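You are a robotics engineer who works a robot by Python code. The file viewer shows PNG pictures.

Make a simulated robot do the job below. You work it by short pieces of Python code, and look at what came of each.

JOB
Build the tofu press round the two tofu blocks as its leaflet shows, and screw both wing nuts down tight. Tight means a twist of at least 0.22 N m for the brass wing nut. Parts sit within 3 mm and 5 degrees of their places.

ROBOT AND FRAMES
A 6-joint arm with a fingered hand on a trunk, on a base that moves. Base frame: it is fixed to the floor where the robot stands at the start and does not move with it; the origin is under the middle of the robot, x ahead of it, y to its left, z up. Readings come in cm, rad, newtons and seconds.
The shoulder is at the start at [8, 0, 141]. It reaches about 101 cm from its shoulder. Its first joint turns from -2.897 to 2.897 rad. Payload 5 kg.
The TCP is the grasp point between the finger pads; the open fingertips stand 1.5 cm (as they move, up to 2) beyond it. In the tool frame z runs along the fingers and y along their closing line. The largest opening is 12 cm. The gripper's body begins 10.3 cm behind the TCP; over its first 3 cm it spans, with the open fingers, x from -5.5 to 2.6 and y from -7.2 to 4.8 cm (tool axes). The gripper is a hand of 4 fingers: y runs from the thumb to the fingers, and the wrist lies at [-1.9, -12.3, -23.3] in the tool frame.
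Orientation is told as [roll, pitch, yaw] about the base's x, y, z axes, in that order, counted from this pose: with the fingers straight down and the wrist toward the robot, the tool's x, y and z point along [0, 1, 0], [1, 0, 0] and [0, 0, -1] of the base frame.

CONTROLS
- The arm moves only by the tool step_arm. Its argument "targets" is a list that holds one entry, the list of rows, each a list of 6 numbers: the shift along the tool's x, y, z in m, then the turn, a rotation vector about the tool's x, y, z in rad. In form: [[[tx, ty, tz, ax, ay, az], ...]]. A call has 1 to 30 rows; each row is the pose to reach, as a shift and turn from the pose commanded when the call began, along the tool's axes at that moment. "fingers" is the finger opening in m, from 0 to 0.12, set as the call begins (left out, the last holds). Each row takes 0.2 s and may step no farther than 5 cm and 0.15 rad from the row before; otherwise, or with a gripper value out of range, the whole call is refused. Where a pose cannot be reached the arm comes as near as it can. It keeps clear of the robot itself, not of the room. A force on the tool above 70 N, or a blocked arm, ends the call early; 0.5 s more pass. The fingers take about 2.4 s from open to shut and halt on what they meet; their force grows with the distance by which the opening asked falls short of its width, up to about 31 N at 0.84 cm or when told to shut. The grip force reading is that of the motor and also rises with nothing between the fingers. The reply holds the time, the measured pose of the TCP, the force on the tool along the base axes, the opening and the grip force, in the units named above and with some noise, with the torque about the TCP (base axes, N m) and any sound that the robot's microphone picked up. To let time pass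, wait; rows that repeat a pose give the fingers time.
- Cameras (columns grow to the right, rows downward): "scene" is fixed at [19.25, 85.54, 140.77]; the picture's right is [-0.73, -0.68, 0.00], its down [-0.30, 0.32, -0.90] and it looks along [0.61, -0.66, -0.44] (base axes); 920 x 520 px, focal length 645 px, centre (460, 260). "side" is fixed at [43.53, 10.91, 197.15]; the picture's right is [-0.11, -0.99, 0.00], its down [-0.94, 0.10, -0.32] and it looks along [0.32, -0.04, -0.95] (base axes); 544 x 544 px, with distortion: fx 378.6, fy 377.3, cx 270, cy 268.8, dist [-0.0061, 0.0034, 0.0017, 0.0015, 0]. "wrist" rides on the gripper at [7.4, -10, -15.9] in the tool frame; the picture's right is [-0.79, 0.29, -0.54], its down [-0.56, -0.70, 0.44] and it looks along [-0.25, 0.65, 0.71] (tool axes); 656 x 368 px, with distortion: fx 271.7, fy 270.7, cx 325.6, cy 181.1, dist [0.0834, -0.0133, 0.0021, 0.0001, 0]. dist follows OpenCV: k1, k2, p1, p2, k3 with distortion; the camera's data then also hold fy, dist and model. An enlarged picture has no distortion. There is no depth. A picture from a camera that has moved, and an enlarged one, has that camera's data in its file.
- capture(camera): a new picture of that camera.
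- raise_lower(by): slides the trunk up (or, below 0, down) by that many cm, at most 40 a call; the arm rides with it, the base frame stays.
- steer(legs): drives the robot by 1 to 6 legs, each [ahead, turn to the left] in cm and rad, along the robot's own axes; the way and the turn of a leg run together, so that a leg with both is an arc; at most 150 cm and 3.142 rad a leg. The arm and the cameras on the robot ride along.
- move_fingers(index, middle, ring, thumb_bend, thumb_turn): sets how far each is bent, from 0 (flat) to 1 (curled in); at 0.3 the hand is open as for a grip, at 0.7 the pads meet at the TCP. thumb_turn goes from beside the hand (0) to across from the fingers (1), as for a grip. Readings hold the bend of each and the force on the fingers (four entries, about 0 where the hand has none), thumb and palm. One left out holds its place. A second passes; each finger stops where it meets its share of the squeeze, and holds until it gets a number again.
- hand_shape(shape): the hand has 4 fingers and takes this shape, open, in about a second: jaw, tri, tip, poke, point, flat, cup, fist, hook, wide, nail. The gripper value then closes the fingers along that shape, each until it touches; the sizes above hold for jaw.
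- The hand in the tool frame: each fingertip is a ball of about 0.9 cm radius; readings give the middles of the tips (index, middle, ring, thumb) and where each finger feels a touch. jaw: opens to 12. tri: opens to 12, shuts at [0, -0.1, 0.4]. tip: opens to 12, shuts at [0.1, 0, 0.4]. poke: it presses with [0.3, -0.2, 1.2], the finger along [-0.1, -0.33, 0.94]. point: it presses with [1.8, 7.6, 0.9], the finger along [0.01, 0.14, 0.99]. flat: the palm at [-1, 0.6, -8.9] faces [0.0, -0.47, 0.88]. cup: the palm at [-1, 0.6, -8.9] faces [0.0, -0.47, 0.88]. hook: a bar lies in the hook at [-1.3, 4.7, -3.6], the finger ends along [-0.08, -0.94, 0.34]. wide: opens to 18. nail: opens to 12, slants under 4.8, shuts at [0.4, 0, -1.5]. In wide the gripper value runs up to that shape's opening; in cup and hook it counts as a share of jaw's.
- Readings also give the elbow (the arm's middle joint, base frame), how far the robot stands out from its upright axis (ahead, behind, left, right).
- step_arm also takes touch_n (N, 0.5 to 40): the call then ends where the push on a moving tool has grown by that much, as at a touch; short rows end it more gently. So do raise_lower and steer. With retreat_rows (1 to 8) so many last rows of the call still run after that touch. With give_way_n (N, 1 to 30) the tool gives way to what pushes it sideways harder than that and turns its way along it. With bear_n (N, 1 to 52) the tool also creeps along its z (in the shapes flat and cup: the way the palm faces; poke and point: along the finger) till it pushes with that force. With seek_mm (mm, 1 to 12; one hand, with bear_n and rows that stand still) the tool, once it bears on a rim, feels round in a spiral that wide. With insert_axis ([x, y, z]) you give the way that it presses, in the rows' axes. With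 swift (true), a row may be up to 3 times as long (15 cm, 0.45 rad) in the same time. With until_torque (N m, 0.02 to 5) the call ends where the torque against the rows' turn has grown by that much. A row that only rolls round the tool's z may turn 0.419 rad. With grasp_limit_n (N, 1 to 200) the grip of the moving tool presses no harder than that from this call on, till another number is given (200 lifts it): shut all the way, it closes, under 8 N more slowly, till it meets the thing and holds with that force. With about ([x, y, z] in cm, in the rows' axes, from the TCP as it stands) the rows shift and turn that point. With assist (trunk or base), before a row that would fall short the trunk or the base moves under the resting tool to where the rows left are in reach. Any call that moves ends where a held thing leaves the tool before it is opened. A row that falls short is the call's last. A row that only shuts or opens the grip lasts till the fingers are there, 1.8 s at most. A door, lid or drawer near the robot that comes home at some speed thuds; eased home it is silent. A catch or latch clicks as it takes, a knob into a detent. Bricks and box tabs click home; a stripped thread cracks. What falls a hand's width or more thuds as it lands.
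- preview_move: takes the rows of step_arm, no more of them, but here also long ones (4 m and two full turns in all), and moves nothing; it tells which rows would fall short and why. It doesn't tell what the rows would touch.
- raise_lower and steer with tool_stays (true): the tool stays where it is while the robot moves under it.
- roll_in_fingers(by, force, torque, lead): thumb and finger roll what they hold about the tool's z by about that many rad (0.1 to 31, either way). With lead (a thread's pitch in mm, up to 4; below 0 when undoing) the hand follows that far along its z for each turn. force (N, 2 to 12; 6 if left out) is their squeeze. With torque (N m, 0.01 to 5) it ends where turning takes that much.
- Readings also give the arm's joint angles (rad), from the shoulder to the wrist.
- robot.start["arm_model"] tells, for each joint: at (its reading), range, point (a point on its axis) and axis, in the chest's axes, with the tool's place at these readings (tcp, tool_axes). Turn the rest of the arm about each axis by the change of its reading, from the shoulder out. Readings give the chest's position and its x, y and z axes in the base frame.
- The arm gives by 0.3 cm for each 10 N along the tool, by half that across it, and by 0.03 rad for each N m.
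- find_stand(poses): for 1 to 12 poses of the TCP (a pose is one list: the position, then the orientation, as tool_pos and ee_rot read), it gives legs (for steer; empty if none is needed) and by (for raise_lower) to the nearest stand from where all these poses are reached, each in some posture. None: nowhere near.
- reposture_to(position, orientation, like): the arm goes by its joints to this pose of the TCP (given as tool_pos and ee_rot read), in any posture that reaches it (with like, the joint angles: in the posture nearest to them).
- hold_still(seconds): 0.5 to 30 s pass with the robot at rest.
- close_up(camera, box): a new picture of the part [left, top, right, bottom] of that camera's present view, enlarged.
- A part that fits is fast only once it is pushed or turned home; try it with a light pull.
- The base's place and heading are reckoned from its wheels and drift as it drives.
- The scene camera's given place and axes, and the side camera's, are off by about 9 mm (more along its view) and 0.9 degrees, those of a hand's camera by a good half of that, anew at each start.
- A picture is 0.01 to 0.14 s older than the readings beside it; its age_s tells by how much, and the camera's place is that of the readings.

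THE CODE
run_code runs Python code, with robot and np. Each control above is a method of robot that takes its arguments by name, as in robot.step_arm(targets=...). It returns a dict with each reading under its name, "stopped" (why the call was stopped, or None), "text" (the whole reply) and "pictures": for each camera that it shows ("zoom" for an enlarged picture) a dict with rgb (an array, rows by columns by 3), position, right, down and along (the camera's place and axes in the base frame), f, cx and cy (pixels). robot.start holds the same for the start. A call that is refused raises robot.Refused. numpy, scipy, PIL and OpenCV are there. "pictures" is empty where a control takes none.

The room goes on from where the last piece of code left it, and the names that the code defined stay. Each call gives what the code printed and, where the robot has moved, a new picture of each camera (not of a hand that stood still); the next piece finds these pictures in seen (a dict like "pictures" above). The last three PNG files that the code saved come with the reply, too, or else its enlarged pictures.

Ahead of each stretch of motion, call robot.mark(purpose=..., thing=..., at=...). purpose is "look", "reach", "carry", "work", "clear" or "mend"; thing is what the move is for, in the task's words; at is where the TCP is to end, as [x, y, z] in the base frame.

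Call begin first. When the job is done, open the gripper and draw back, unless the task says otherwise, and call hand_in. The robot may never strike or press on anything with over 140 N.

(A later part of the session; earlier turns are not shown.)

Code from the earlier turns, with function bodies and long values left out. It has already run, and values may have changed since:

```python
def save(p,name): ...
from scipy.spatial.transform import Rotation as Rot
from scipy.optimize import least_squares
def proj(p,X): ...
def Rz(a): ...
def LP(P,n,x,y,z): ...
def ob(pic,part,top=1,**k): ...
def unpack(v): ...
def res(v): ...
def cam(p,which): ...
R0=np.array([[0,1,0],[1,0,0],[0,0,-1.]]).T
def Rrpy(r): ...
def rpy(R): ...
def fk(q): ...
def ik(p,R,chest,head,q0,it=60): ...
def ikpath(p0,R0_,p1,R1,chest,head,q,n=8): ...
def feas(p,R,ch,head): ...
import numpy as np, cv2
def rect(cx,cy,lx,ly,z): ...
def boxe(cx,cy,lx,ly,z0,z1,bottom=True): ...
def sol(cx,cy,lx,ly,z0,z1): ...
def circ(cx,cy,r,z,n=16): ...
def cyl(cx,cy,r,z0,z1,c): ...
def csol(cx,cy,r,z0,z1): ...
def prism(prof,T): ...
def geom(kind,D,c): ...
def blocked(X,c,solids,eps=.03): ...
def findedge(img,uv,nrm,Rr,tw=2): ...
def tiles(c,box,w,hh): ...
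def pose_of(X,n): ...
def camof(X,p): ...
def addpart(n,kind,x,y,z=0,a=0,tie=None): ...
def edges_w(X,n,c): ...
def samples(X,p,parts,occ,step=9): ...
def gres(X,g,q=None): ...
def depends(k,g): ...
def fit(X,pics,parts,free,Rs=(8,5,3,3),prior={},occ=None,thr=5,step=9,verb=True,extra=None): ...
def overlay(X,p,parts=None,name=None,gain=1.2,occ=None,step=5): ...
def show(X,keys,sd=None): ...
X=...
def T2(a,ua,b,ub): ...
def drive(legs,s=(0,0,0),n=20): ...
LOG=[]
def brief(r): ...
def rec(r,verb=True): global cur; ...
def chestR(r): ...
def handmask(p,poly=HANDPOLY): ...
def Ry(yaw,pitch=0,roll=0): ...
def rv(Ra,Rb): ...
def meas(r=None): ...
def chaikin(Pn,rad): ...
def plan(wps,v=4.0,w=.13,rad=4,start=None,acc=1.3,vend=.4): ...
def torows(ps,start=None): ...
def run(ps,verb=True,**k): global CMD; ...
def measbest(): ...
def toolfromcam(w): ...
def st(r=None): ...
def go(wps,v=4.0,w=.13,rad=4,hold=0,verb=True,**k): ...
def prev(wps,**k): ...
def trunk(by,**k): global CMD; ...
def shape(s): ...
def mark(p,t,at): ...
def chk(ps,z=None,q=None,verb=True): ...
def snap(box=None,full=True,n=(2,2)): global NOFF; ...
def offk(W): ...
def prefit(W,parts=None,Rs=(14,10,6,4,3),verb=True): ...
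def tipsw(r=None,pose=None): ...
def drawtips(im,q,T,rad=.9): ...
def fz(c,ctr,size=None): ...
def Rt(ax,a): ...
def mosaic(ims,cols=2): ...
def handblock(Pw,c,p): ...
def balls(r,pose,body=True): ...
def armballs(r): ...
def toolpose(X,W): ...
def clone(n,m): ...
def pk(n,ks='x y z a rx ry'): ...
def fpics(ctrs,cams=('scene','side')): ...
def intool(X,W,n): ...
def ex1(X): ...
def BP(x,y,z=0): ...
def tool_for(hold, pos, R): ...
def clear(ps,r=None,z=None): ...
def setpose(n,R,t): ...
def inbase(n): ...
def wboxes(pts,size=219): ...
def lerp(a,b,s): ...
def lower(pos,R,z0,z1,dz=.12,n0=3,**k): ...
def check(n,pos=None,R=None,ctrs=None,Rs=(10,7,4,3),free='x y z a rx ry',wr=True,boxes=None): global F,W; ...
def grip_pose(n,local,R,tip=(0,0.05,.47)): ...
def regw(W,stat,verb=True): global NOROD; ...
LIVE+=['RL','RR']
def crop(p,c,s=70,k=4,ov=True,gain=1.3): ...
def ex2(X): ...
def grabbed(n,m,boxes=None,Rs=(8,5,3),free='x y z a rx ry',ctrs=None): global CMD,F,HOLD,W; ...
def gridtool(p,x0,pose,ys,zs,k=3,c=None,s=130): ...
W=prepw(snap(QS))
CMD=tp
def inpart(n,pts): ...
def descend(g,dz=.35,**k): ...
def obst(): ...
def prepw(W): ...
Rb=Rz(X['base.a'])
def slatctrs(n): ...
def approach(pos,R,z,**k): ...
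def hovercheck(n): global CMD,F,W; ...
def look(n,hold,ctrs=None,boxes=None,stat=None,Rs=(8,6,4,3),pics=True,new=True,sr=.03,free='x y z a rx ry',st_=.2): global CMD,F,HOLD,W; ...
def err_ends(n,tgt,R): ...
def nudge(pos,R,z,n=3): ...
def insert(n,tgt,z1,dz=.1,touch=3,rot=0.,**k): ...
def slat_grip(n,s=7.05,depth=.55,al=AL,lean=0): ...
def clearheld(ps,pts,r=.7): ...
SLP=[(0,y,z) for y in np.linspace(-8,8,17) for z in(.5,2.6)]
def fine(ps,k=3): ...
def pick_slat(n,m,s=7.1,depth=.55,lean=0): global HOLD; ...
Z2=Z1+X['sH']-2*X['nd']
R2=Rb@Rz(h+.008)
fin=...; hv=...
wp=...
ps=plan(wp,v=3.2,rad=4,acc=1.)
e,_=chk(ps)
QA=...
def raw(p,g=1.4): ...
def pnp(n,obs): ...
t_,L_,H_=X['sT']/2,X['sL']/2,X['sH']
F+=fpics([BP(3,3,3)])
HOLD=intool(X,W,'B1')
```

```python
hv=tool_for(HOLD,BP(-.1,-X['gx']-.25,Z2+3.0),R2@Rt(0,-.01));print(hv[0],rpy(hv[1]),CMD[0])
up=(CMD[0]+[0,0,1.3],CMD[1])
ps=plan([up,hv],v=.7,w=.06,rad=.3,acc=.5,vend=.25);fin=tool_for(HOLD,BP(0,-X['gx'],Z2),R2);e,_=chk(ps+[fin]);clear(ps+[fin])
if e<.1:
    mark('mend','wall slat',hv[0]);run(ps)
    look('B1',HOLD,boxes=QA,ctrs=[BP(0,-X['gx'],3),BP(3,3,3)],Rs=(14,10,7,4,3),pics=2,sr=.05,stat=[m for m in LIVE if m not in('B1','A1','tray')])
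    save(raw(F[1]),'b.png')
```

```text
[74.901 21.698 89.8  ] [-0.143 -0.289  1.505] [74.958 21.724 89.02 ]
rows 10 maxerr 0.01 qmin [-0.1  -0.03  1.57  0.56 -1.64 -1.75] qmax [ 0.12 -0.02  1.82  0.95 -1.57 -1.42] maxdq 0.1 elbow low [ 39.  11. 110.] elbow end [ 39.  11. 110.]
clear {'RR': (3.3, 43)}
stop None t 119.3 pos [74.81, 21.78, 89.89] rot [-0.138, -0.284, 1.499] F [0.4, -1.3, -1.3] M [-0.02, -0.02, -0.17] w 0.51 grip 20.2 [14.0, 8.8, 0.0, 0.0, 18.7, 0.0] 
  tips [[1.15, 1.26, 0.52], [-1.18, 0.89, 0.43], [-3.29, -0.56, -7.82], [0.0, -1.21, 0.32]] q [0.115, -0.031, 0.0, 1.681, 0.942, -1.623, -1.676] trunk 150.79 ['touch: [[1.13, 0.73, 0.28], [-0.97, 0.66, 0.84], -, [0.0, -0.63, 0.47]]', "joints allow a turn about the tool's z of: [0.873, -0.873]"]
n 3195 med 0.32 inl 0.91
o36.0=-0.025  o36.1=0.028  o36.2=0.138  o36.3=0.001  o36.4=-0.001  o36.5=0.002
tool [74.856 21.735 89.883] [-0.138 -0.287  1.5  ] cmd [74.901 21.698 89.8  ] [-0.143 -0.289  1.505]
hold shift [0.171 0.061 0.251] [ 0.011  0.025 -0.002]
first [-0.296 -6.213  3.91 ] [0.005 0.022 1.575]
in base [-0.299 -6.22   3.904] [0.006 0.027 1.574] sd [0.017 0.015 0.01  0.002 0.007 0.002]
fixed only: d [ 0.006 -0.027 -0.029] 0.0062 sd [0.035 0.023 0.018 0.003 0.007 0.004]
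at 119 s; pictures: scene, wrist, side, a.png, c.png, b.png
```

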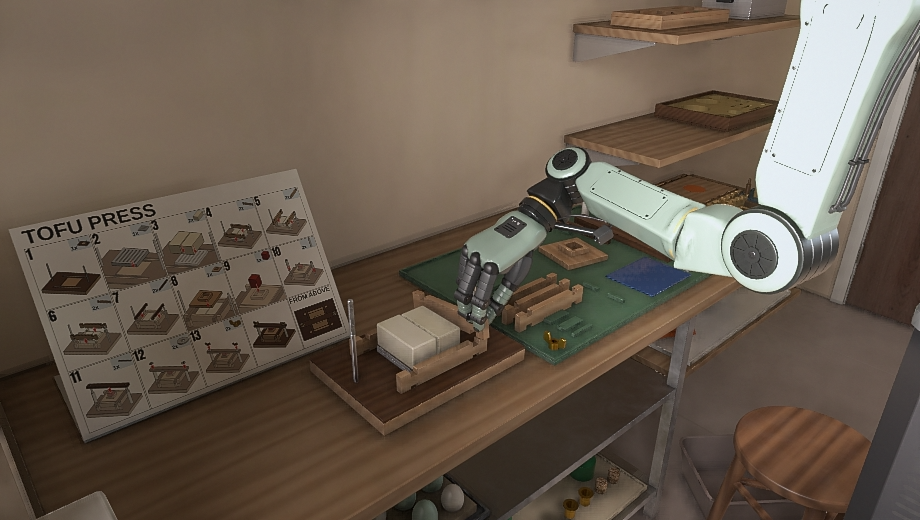

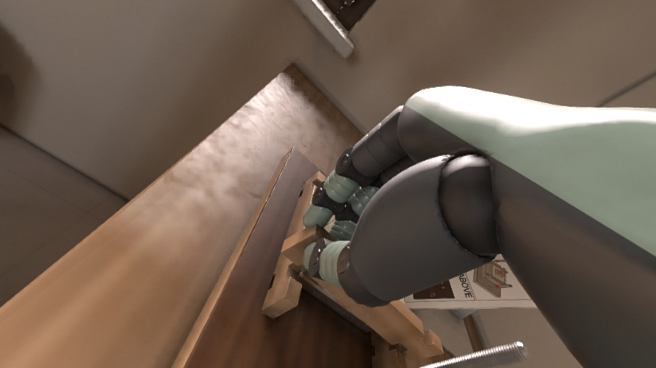

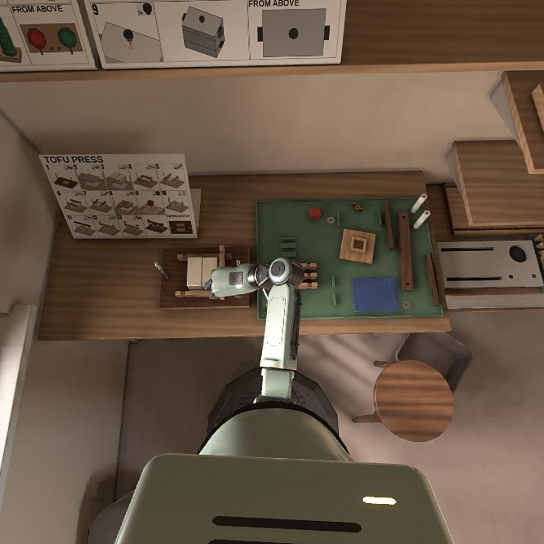

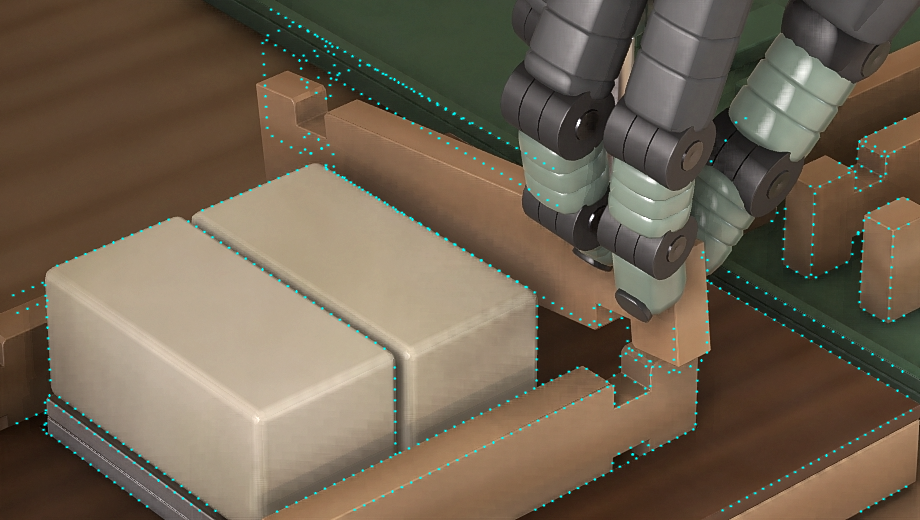

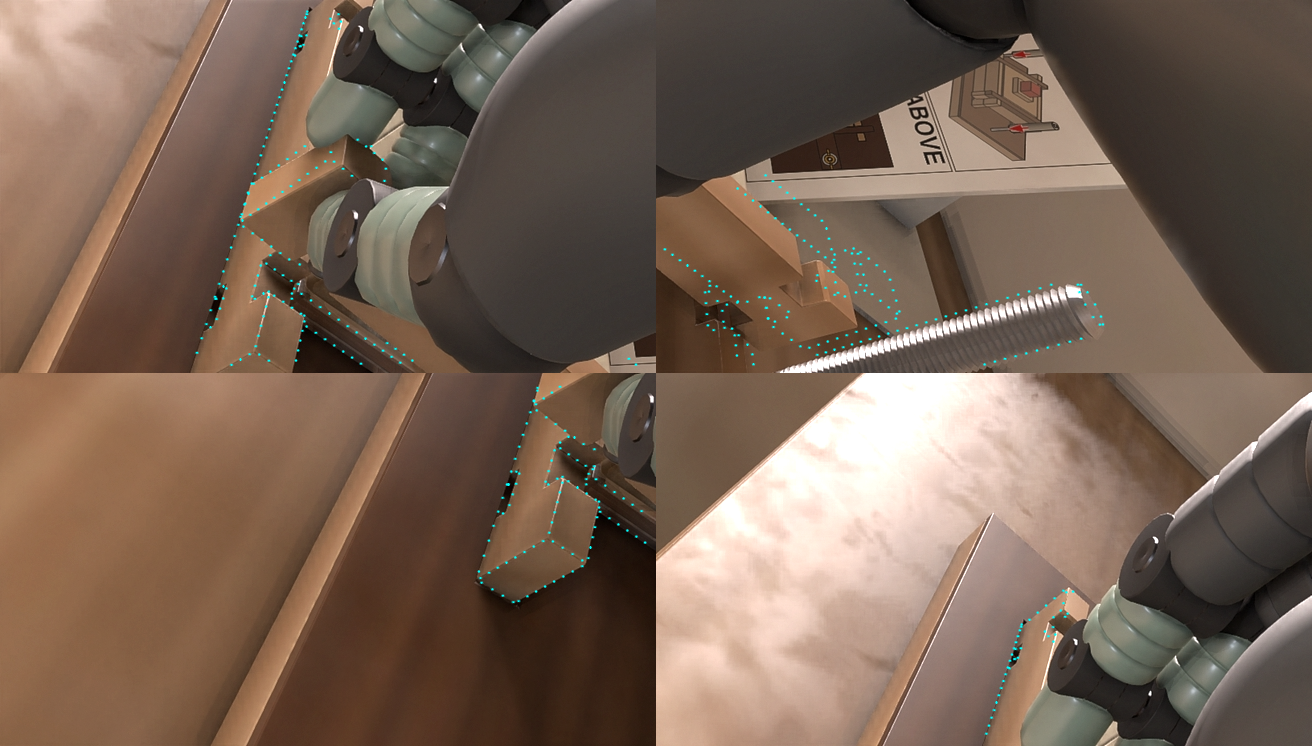

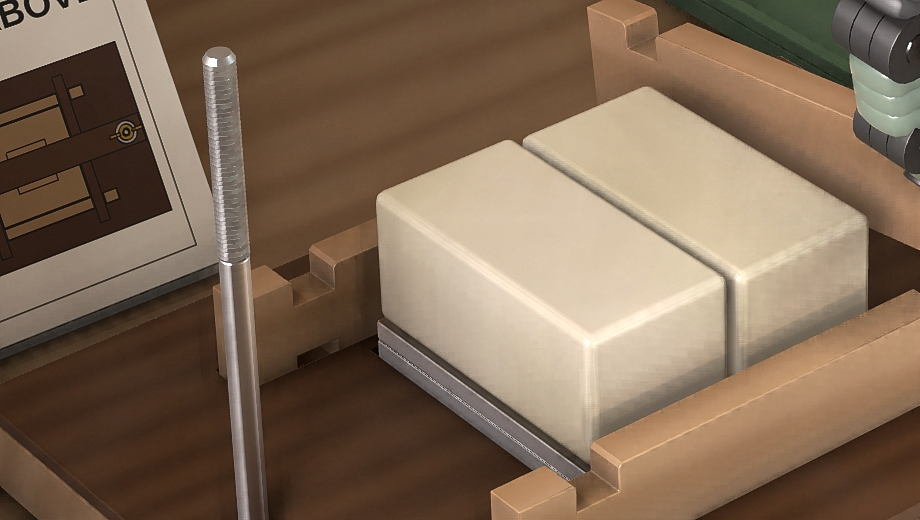

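```python
pnp('B1',[(F[0],(t_,-L_,H_),(256,83)),(F[0],(-t_,-L_,H_),(288,71)),(F[0],(-t_,L_,H_),(704,243)),(F[0],(-t_,L_,0),(711,350)),(F[0],(t_,L_,0),(679,367)),
 (W[1],(t_,L_,H_),(346,135)),(W[1],(-t_,L_,H_),(339,164)),(W[1],(-t_,L_,0),(241,218)),(W[1],(t_,L_,0),(251,189)),(W[2],(-t_,-L_,H_),(201,324))])
setpose('A1',Rb,BP(6.11,.04,-.41))
fit(X,W[1:]+F,['B1'],pk('B1'),Rs=(5,4,3),step=6);fit(X,W[1:]+F,['A1'],pk('A1'),Rs=(6,4,3),step=6)
for n in('B1','A1'):print(n,*inbase(n))
HOLD=intool(X,W,'B1');print(HOLD[0],Rot.from_matrix(R0@HOLD[1]).as_euler('xyz'))
def bloc(n,pts):
    Rn,tn=pose_of(X,n);return (np.atleast_2d(pts)@Rn.T+tn-BP(0,0,0))@Rb
print(bloc('B1',[(0,-8.5,0),(0,-6.75,0),(0,-5.45,0),(0,5.45,0),(0,6.75,0)]))
print('tips in slat',inpart('B1',tipsw(pose=CMD)))
save(overlay(X,F[0],step=10),'a.png');save(overlay(X,F[2],step=10),'b.png');save(mosaic([overlay(X,W[2],step=10),raw(robot.close_up(camera='wrist',box=[350,300,460,368])['pictures']['zoom'])]),'c.png')
```

```text
pnp res 5.6
n 673 med 0.4 inl 0.93
n 361 med 0.23 inl 0.93
B1 [-0.424 -6.151  3.298] [0.104 0.016 1.593]
A1 [ 6.085  0.065 -0.389] [-0.004 -0.009  0.002]
[-6.441 -0.81   4.528] [0.248 0.3   0.041]
[[ 8.029 -5.975  2.418]
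 [ 6.288 -6.011  2.599]
 [ 4.996 -6.038  2.734]
 [-5.844 -6.264  3.862]
 [-7.136 -6.291  3.996]]
tips in slat [[ 1.091  8.382  2.556]
 [ 0.619  6.127  3.073]
 [-3.286  5.962 10.776]
 [-1.371  7.231  2.278]]
at 119 s; pictures: a.png, b.png, c.png
```

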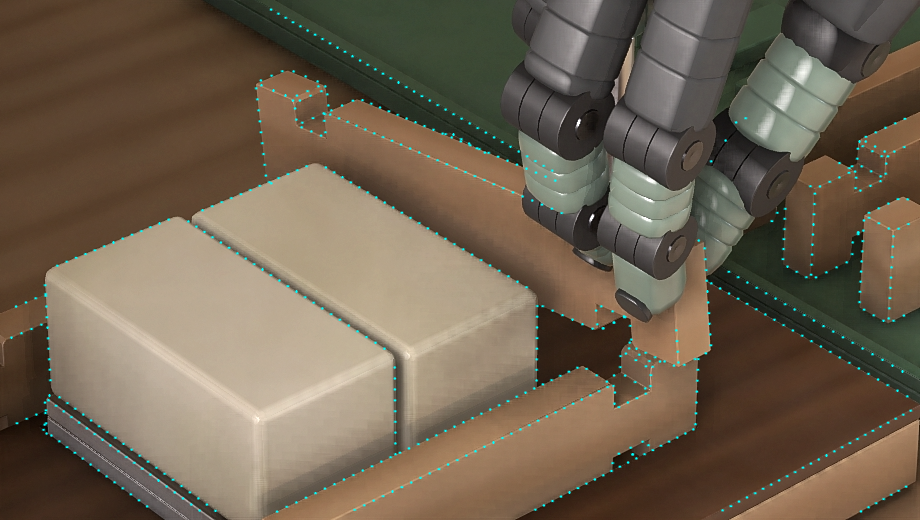

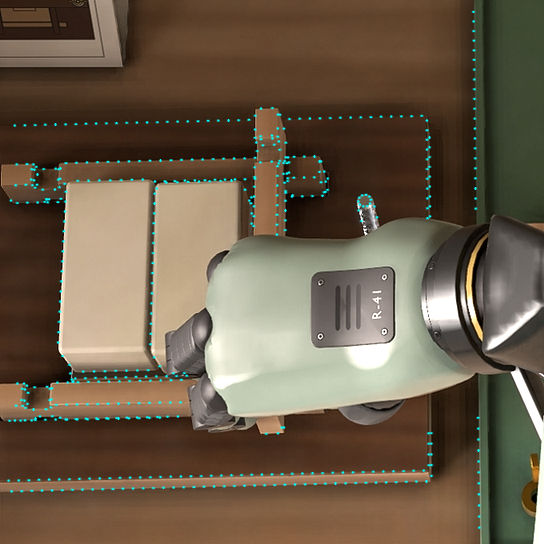

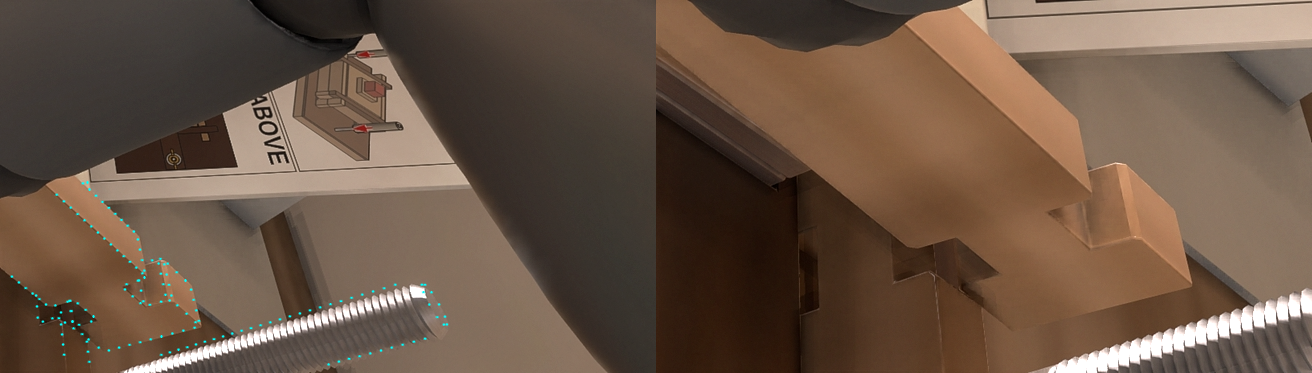

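```python
def relax(hold,da):  # free pose of the part: undo an elastic turn about the vertical through the TCP
    Q=CMD[1].T@Rz(da)@CMD[1];return (Q@hold[0],Q@hold[1])
HOLD=relax(HOLD,.008)
tg=BP(-.01,-X['gx']-.005,Z2)
a=tool_for(HOLD,tg+Rb@[-.25,0,2.15],R2@Rt(0,.03));b=tool_for(HOLD,tg+[0,0,1.95],R2)
ps=[lerp(CMD,a,s) for s in(.25,.5,.75,1)]+[lerp(a,b,s) for s in(.5,1)];fin=tool_for(HOLD,tg,R2);e,_=chk(ps+[fin]);clear(ps+[fin]);print(b[0],rpy(b[1]))
mark('carry','wall slat',fin[0]);run(ps)
QA=[[200,180,419,303],[340,255,540,368],[150,245,369,368]]
look('B1',HOLD,boxes=QA,ctrs=[BP(0,-X['gx'],3)],Rs=(14,10,7,4,3),pics=2,sr=.05);print(err_ends('B1',tg,R2))
```

```text
rows 7 maxerr 0.01 qmin [ 0.12 -0.08  1.63  0.95 -1.61 -1.84] qmax [ 0.13 -0.04  1.7   0.98 -1.5  -1.69] maxdq 0.06 elbow low [ 37.  11. 110.] elbow end [ 37.  11. 110.]
clear {'RR': (4.5, 20)}
[74.93  21.807 88.889] [-0.247 -0.302  1.51 ]
stop None t 121.0 pos [74.89, 21.69, 88.88] rot [-0.241, -0.304, 1.509] F [-0.4, -0.7, -0.8] M [0.0, 0.06, -0.14] w 0.47 grip 20.4 [13.3, 7.8, 0.1, 0.0, 17.7, 0.0] 
  tips [[1.23, 1.31, 0.52], [-1.06, 0.9, 0.34], [-3.29, -0.56, -7.82], [0.0, -1.21, 0.32]] q [0.131, -0.08, 0.0, 1.688, 0.974, -1.539, -1.784] trunk 150.79 ['touch: [[1.08, 0.73, 0.29], [-0.97, 0.66, 0.78], -, [0.13, -0.52, 0.53]]', "joints allow a turn about the tool's z of: [0.698, -1.047]"]
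n 1960 med 0.34 inl 0.89
o37.0=0.062  o37.1=0.021  o37.2=0.051  o37.3=-0.001  o37.4=-0.000  o37.5=0.001
tool [74.993 21.648 88.851] [-0.24  -0.302  1.509] cmd [74.93  21.807 88.889] [-0.247 -0.302  1.51 ]
hold shift [ 0.04  -0.002  0.19 ] [0.012 0.022 0.008]
first [ 0.058 -6.218  2.793] [0.017 0.026 1.586]
in base [ 0.056 -6.209  2.787] [0.018 0.022 1.587] sd [0.013 0.014 0.008 0.001 0.005 0.001]
fixed only: d [-0.153  0.139  0.118] -0.0005 sd [0.022 0.022 0.017 0.002 0.007 0.002]
[array([-0.15 , -0.067,  1.807]), array([-0.044, -0.064,  1.56 ])]
at 121 s; pictures: scene, wrist, side, a.png, c.png, b.png
```

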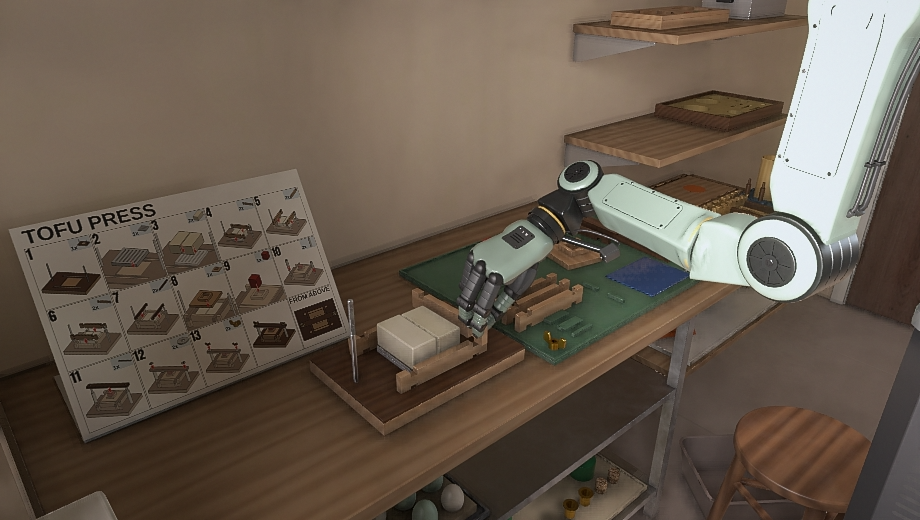

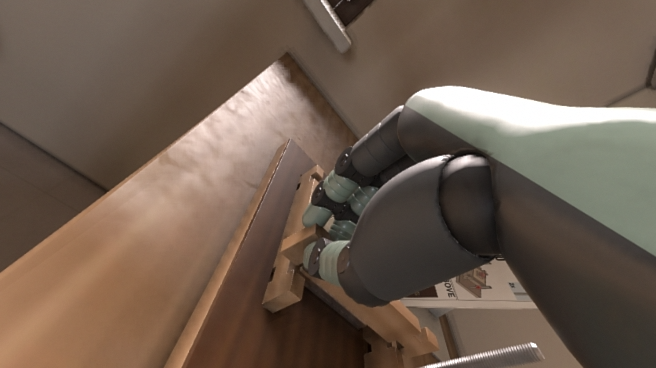

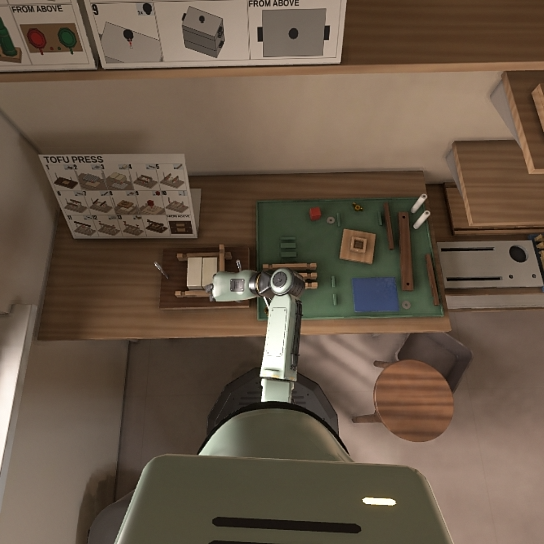

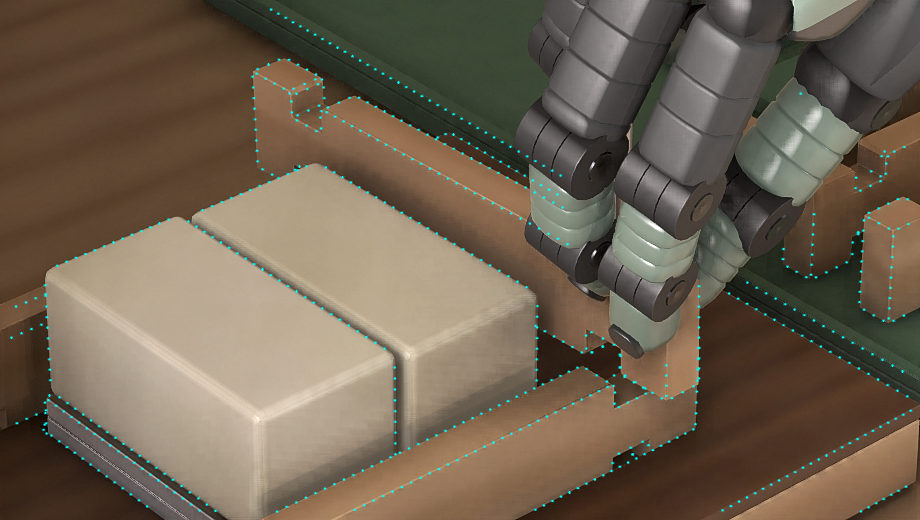

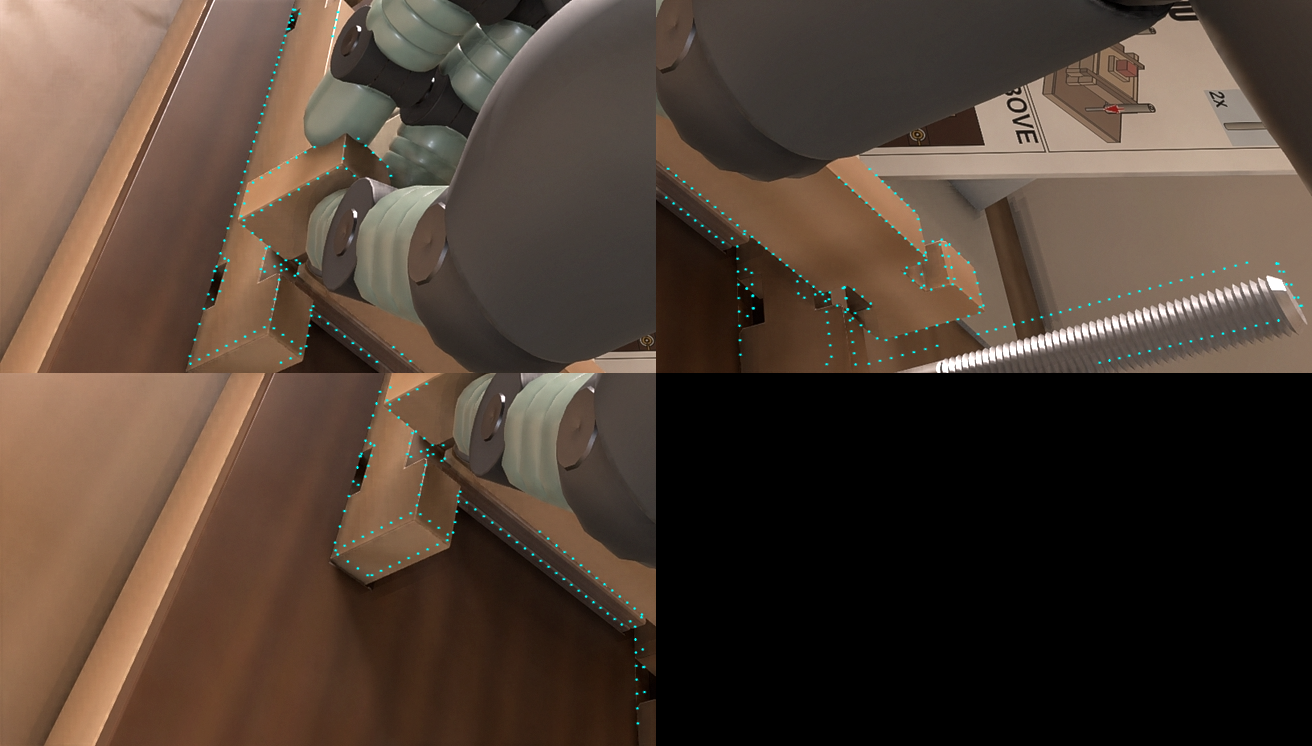

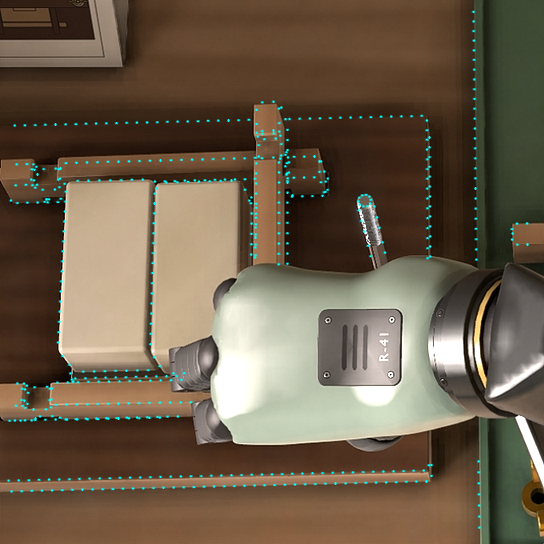

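```python
k=offk(W)
for x in k:X[x]=0.
print(toolfromcam(W[0])[0],rpy(toolfromcam(W[0])[1]),cur['tool_pos'])
F+=fpics([BP(3,3,3)])
setpose('A1',Rb@Rt(1,.2),BP(6.09,.04,-.32));fit(X,F,['A1'],pk('A1'),Rs=(8,5,3),step=6)
Y=dict(X);fit(Y,F,['A2'],pk('A2'),Rs=(6,4,3),step=6);print('A2',Rb.T@(pose_of(Y,'A2')[1]-BP(0,0,0)),Y['A2.a']-X['base.a'],Y['A2.rx'],Y['A2.ry'])
fit(X,F,['B1'],pk('B1'),Rs=(5,4,3),step=6)
for n in('B1','A1'):print(n,*inbase(n))
save(mosaic([overlay(X,p,step=10) for p in W]),'c.png');save(overlay(X,F[0],step=10),'a.png');save(overlay(X,F[1],step=10),'b.png')
```

```text
[74.931 21.627 88.8  ] [-0.24  -0.303  1.508] [74.89, 21.69, 88.88]
n 393 med 0.22 inl 0.95
n 545 med 0.28 inl 0.95
A2 [-6.088 -0.058 -0.415] -0.003414221663550543 -0.0017214820948769718 -0.01645219533249779
n 518 med 0.3 inl 0.96
B1 [-0.105 -6.06   2.909] [0.02  0.018 1.586]
A1 [ 6.093  0.063 -0.196] [-0.021  0.094  0.004]
at 121 s; pictures: c.png, a.png, b.png
```

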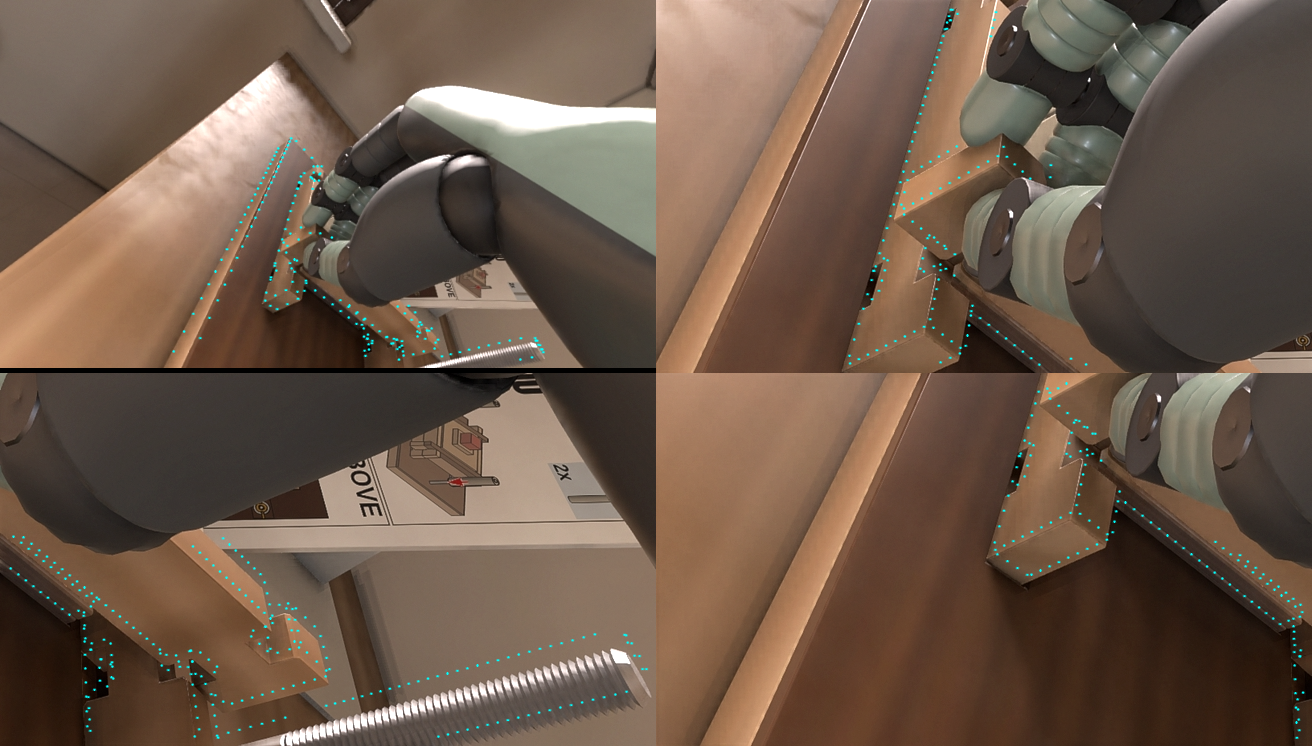

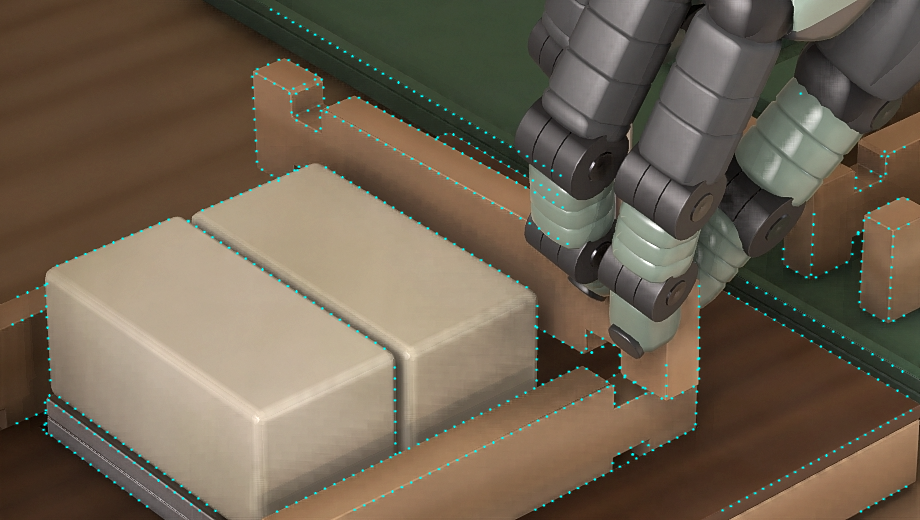

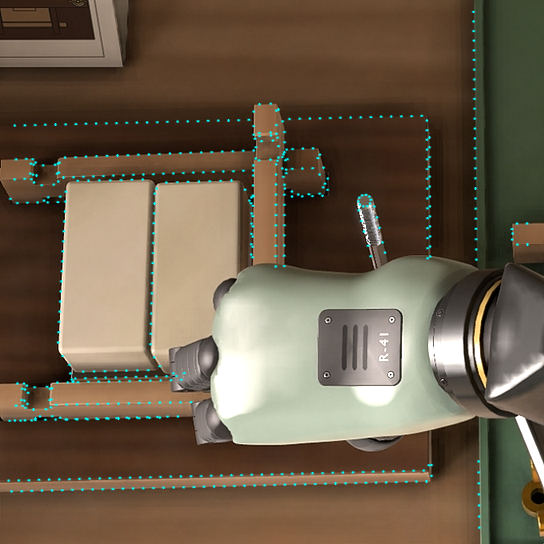

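```python
def lookf(n,ctrs,Rs=(8,5,4,3),others=(),pred=True):
    """fixed cameras only"""
    global F,HOLD
    if pred:setpose(n,CMD[1]@HOLD[1],CMD[0]+CMD[1]@HOLD[0])
    F=fpics(ctrs)
    for m in (n,)+tuple(others):
        sd=fit(X,F,[m],pk(m),Rs=Rs,prior={x:(X[x],.3 if i<3 else .05) for i,x in enumerate(pk(m))},step=6);print(m,*inbase(m))
    Rn,tn=pose_of(X,n);HOLD=(CMD[1].T@(tn-CMD[0]),CMD[1].T@Rn)
    save(overlay(X,F[0],step=10),'a.png');save(overlay(X,F[len(ctrs)],step=10),'b.png')
CMD=toolfromcam(W[0]);Rn,tn=pose_of(X,'B1');HOLD=(CMD[1].T@(tn-CMD[0]),CMD[1].T@Rn)
p0,R_=CMD
ps=[(p0+Rb@[.05*min(1,z/.4),0,-z],R_) for z in(.15,.3,.45,.6,.72)]
ps+=[(ps[-1][0],Rz(-a_)@R_) for a_ in(.02,.04,.06)]
H_keep=HOLD;r=run(ps,touch_n=4)
setpose('B1',R2,BP(-.05,-6.1,2.2));setpose('A1',Rb,BP(6.1,.04,-.4))
lookf('B1',[BP(0,-X['gx'],3),BP(3,3,3)],others=['A1'],pred=False)
save(mosaic([raw(robot.close_up(camera='wrist',box=b)['pictures']['zoom']) for b in([250,220,360,320],[340,300,460,368])]),'c.png')
```

```text
stop None t 122.9 pos [75.07, 21.85, 88.2] rot [-0.239, -0.302, 1.449] F [0.4, -0.5, 0.6] M [0.0, 0.04, -0.03] w 0.49 grip 19.5 [13.0, 9.5, 0.0, 0.0, 17.1, 0.1] 
  tips [[1.09, 1.22, 0.45], [-1.11, 0.98, 0.51], [-3.29, -0.56, -7.82], [-0.08, -1.27, 0.33]] q [0.127, -0.105, 0.0, 1.689, 0.97, -1.477, -1.766] trunk 150.79 ['touch: [[0.96, 0.59, 0.26], [-1.43, 0.82, 0.89], -, [-0.04, -0.47, 0.51]]', "joints allow a turn about the tool's z of: [0.524, -1.222]"]
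n 519 med 0.3 inl 0.94
B1 [ 0.044 -6.027  2.177] [0.023 0.017 1.591]
n 346 med 0.17 inl 0.94
A1 [ 6.082  0.065 -0.386] [-0.003  0.004  0.003]
at 123 s; pictures: scene, wrist, side, a.png, b.png, c.png
```

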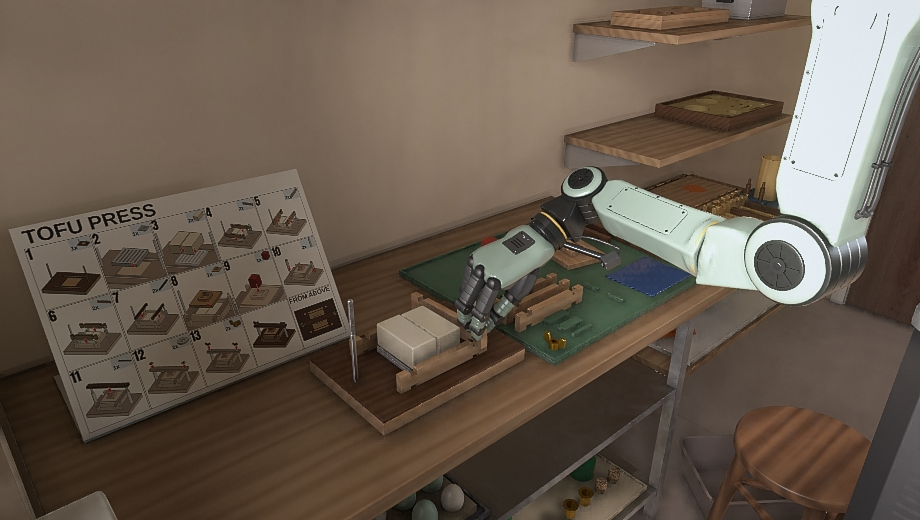

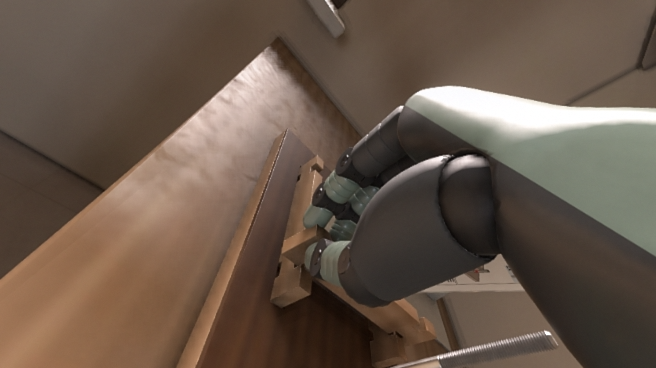

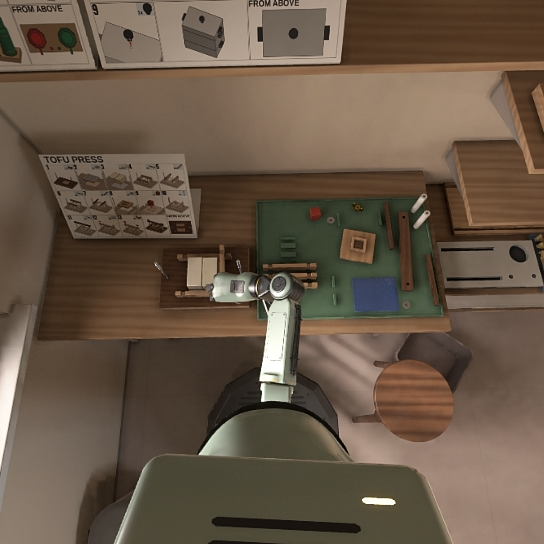

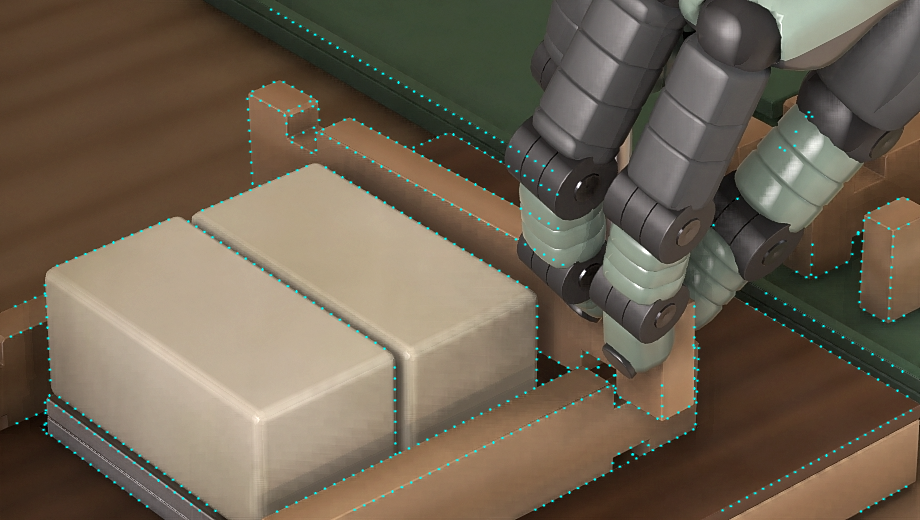

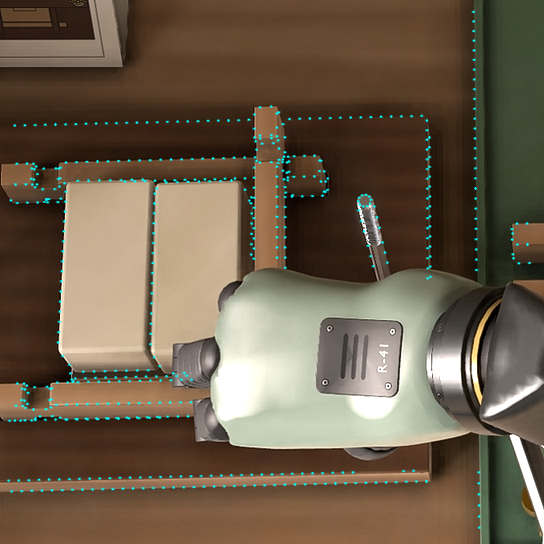

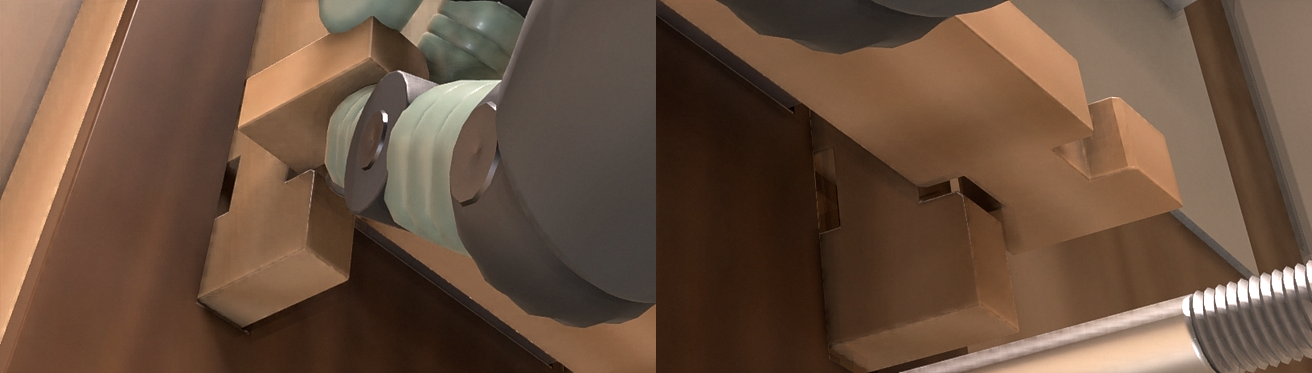

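```python
p0,R_=CMD
ps=[(p0+Rb@[-.05*min(1,z/.15),0,-z],R_) for z in np.arange(.1,1.45,.12)]
r=run(ps,touch_n=3.5)
lookf('B1',[BP(0,-X['gx'],3),BP(3,3,3)],others=['A1','A2'],Rs=(12,8,5,3))
save(mosaic([raw(robot.close_up(camera='wrist',box=b)['pictures']['zoom']) for b in([250,220,360,320],[340,300,460,368])]),'c.png')
```

```text
stop stopped in row 11: the force on the tool changed by as much as was asked; the commanded pose now lies on the row's line, as far along as the tool got t 125.8 pos [74.88, 21.78, 87.16] rot [-0.242, -0.302, 1.451] F [0.7, 1.1, 1.1] M [-0.02, -0.02, -0.05] w 0.49 grip 19.2 [13.6, 9.3, 0.0, 0.0, 18.1, 0.0] 
  tips [[1.09, 1.22, 0.45], [-1.19, 0.85, 0.32], [-3.29, -0.56, -7.82], [-0.08, -1.27, 0.33]] q [0.129, -0.105, 0.0, 1.662, 0.972, -1.459, -1.792] trunk 150.79 ['touch: [[0.99, 0.59, 0.29], [-1.5, 0.78, 0.82], -, [0.02, -0.59, 0.5]]', "joints allow a turn about the tool's z of: [0.524, -1.396]", "stopped in row 11: the force on the tool changed by as much as was asked; the commanded pose now lies on the row's line, as far along as the tool got"]
n 471 med 0.18 inl 0.97
B1 [ 0.014 -6.099  1.244] [0.011 0.005 1.586]
n 360 med 0.17 inl 0.91
A1 [ 6.114  0.079 -0.414] [ 0.002 -0.006  0.007]
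n 507 med 0.28 inl 0.95
A2 [-6.076 -0.071 -0.398] [-0.002 -0.014 -0.   ]
at 126 s; pictures: scene, wrist, side, a.png, b.png, c.png
```

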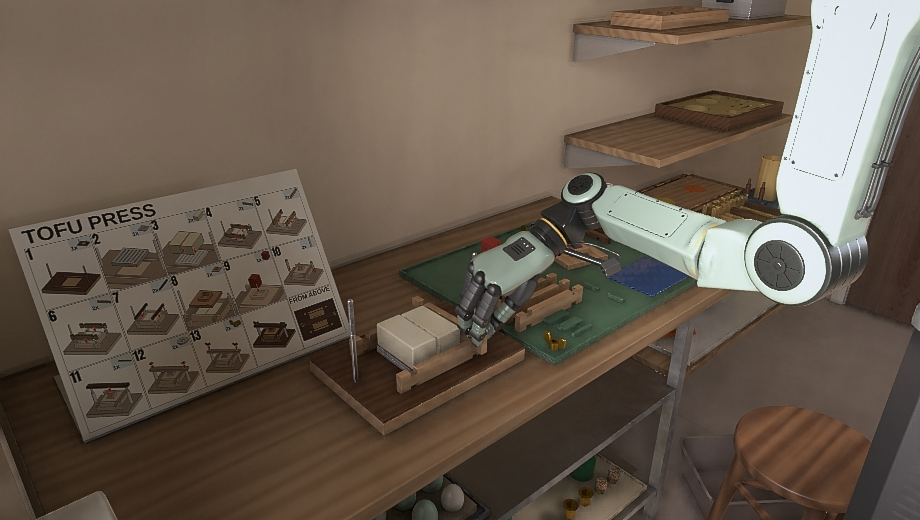

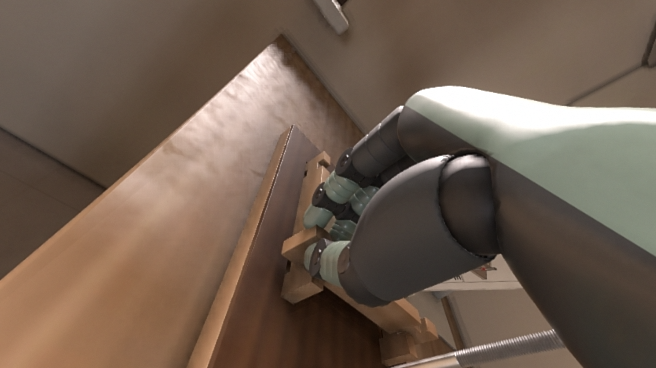

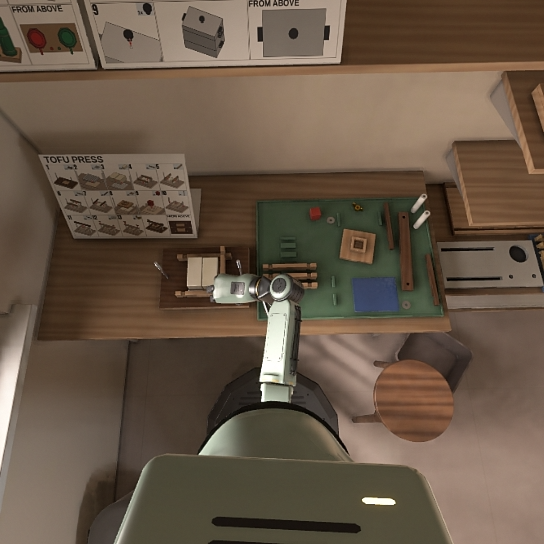

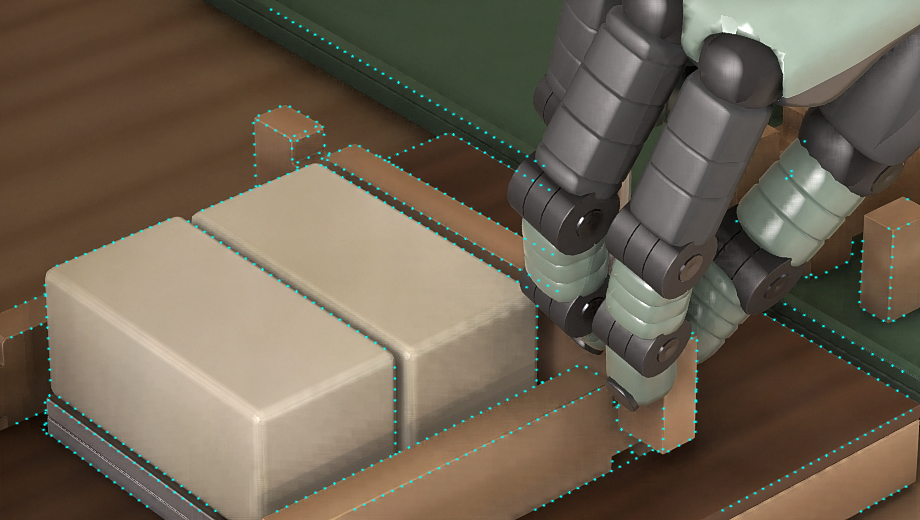

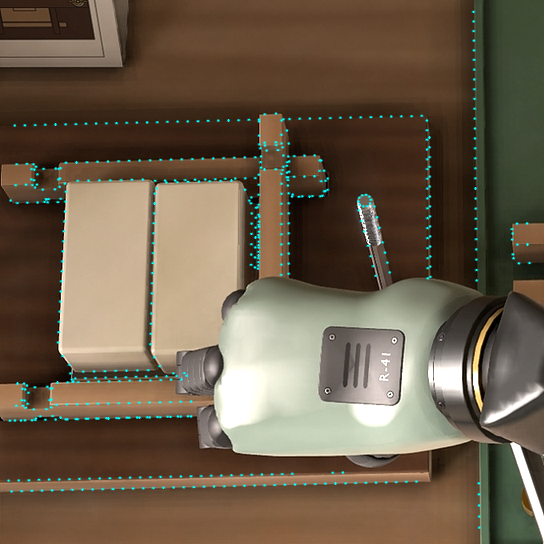

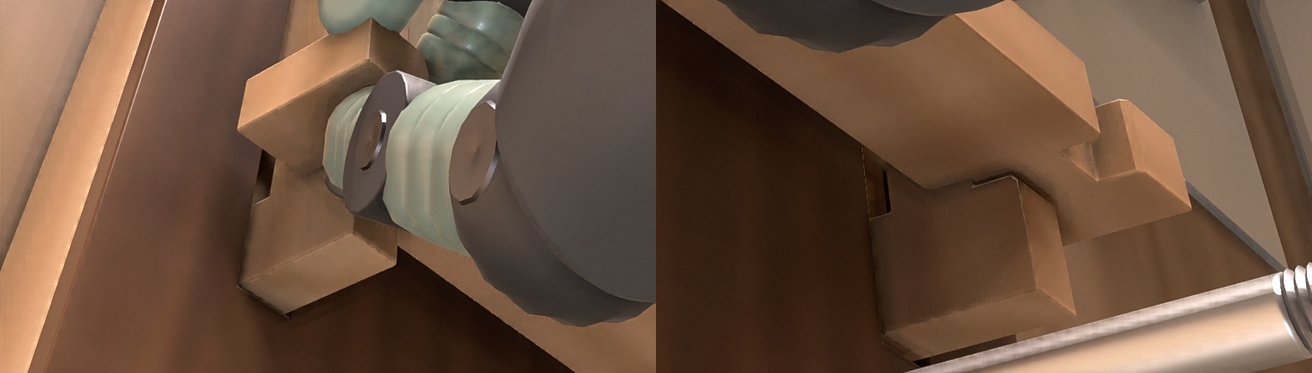

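```python
mark('clear','wall slat',CMD[0]+[0,0,4])
run([(CMD[0]+[0,0,.05],CMD[1]),(CMD[0]+[0,0,.15],CMD[1])],fingers=.017,verb=False)
g=slat_grip('s4',7.05,.8,al=.19,lean=.03);hvp=(g[0]+[0,0,1.95],g[1])
wp=[(CMD[0]+[-.5,0,4],CMD[1]),(CMD[0]+[-1,-1,14],Ry(1.2,0,-.1)),([81,9,101],Ry(.2,.1)),(g[0]+[0,0,8],g[1]),hvp]
ps=plan(wp,rad=4);e,_=chk(ps);clear(fine(ps));clear([g])
```

```text
rows 19 maxerr 0.01 qmin [-0.01 -0.12  1.65 -0.02 -1.72 -1.76] qmax [ 0.13  0.05  2.18  0.97 -1.24 -0.02] maxdq 0.2 elbow low [ 36.  11. 110.] elbow end [ 42.  11. 110.]
clear {'RR': (3.3, 0)}
clear {'RR': (4.4, 58)}
at 127 s; pictures: scene, wrist, side
```

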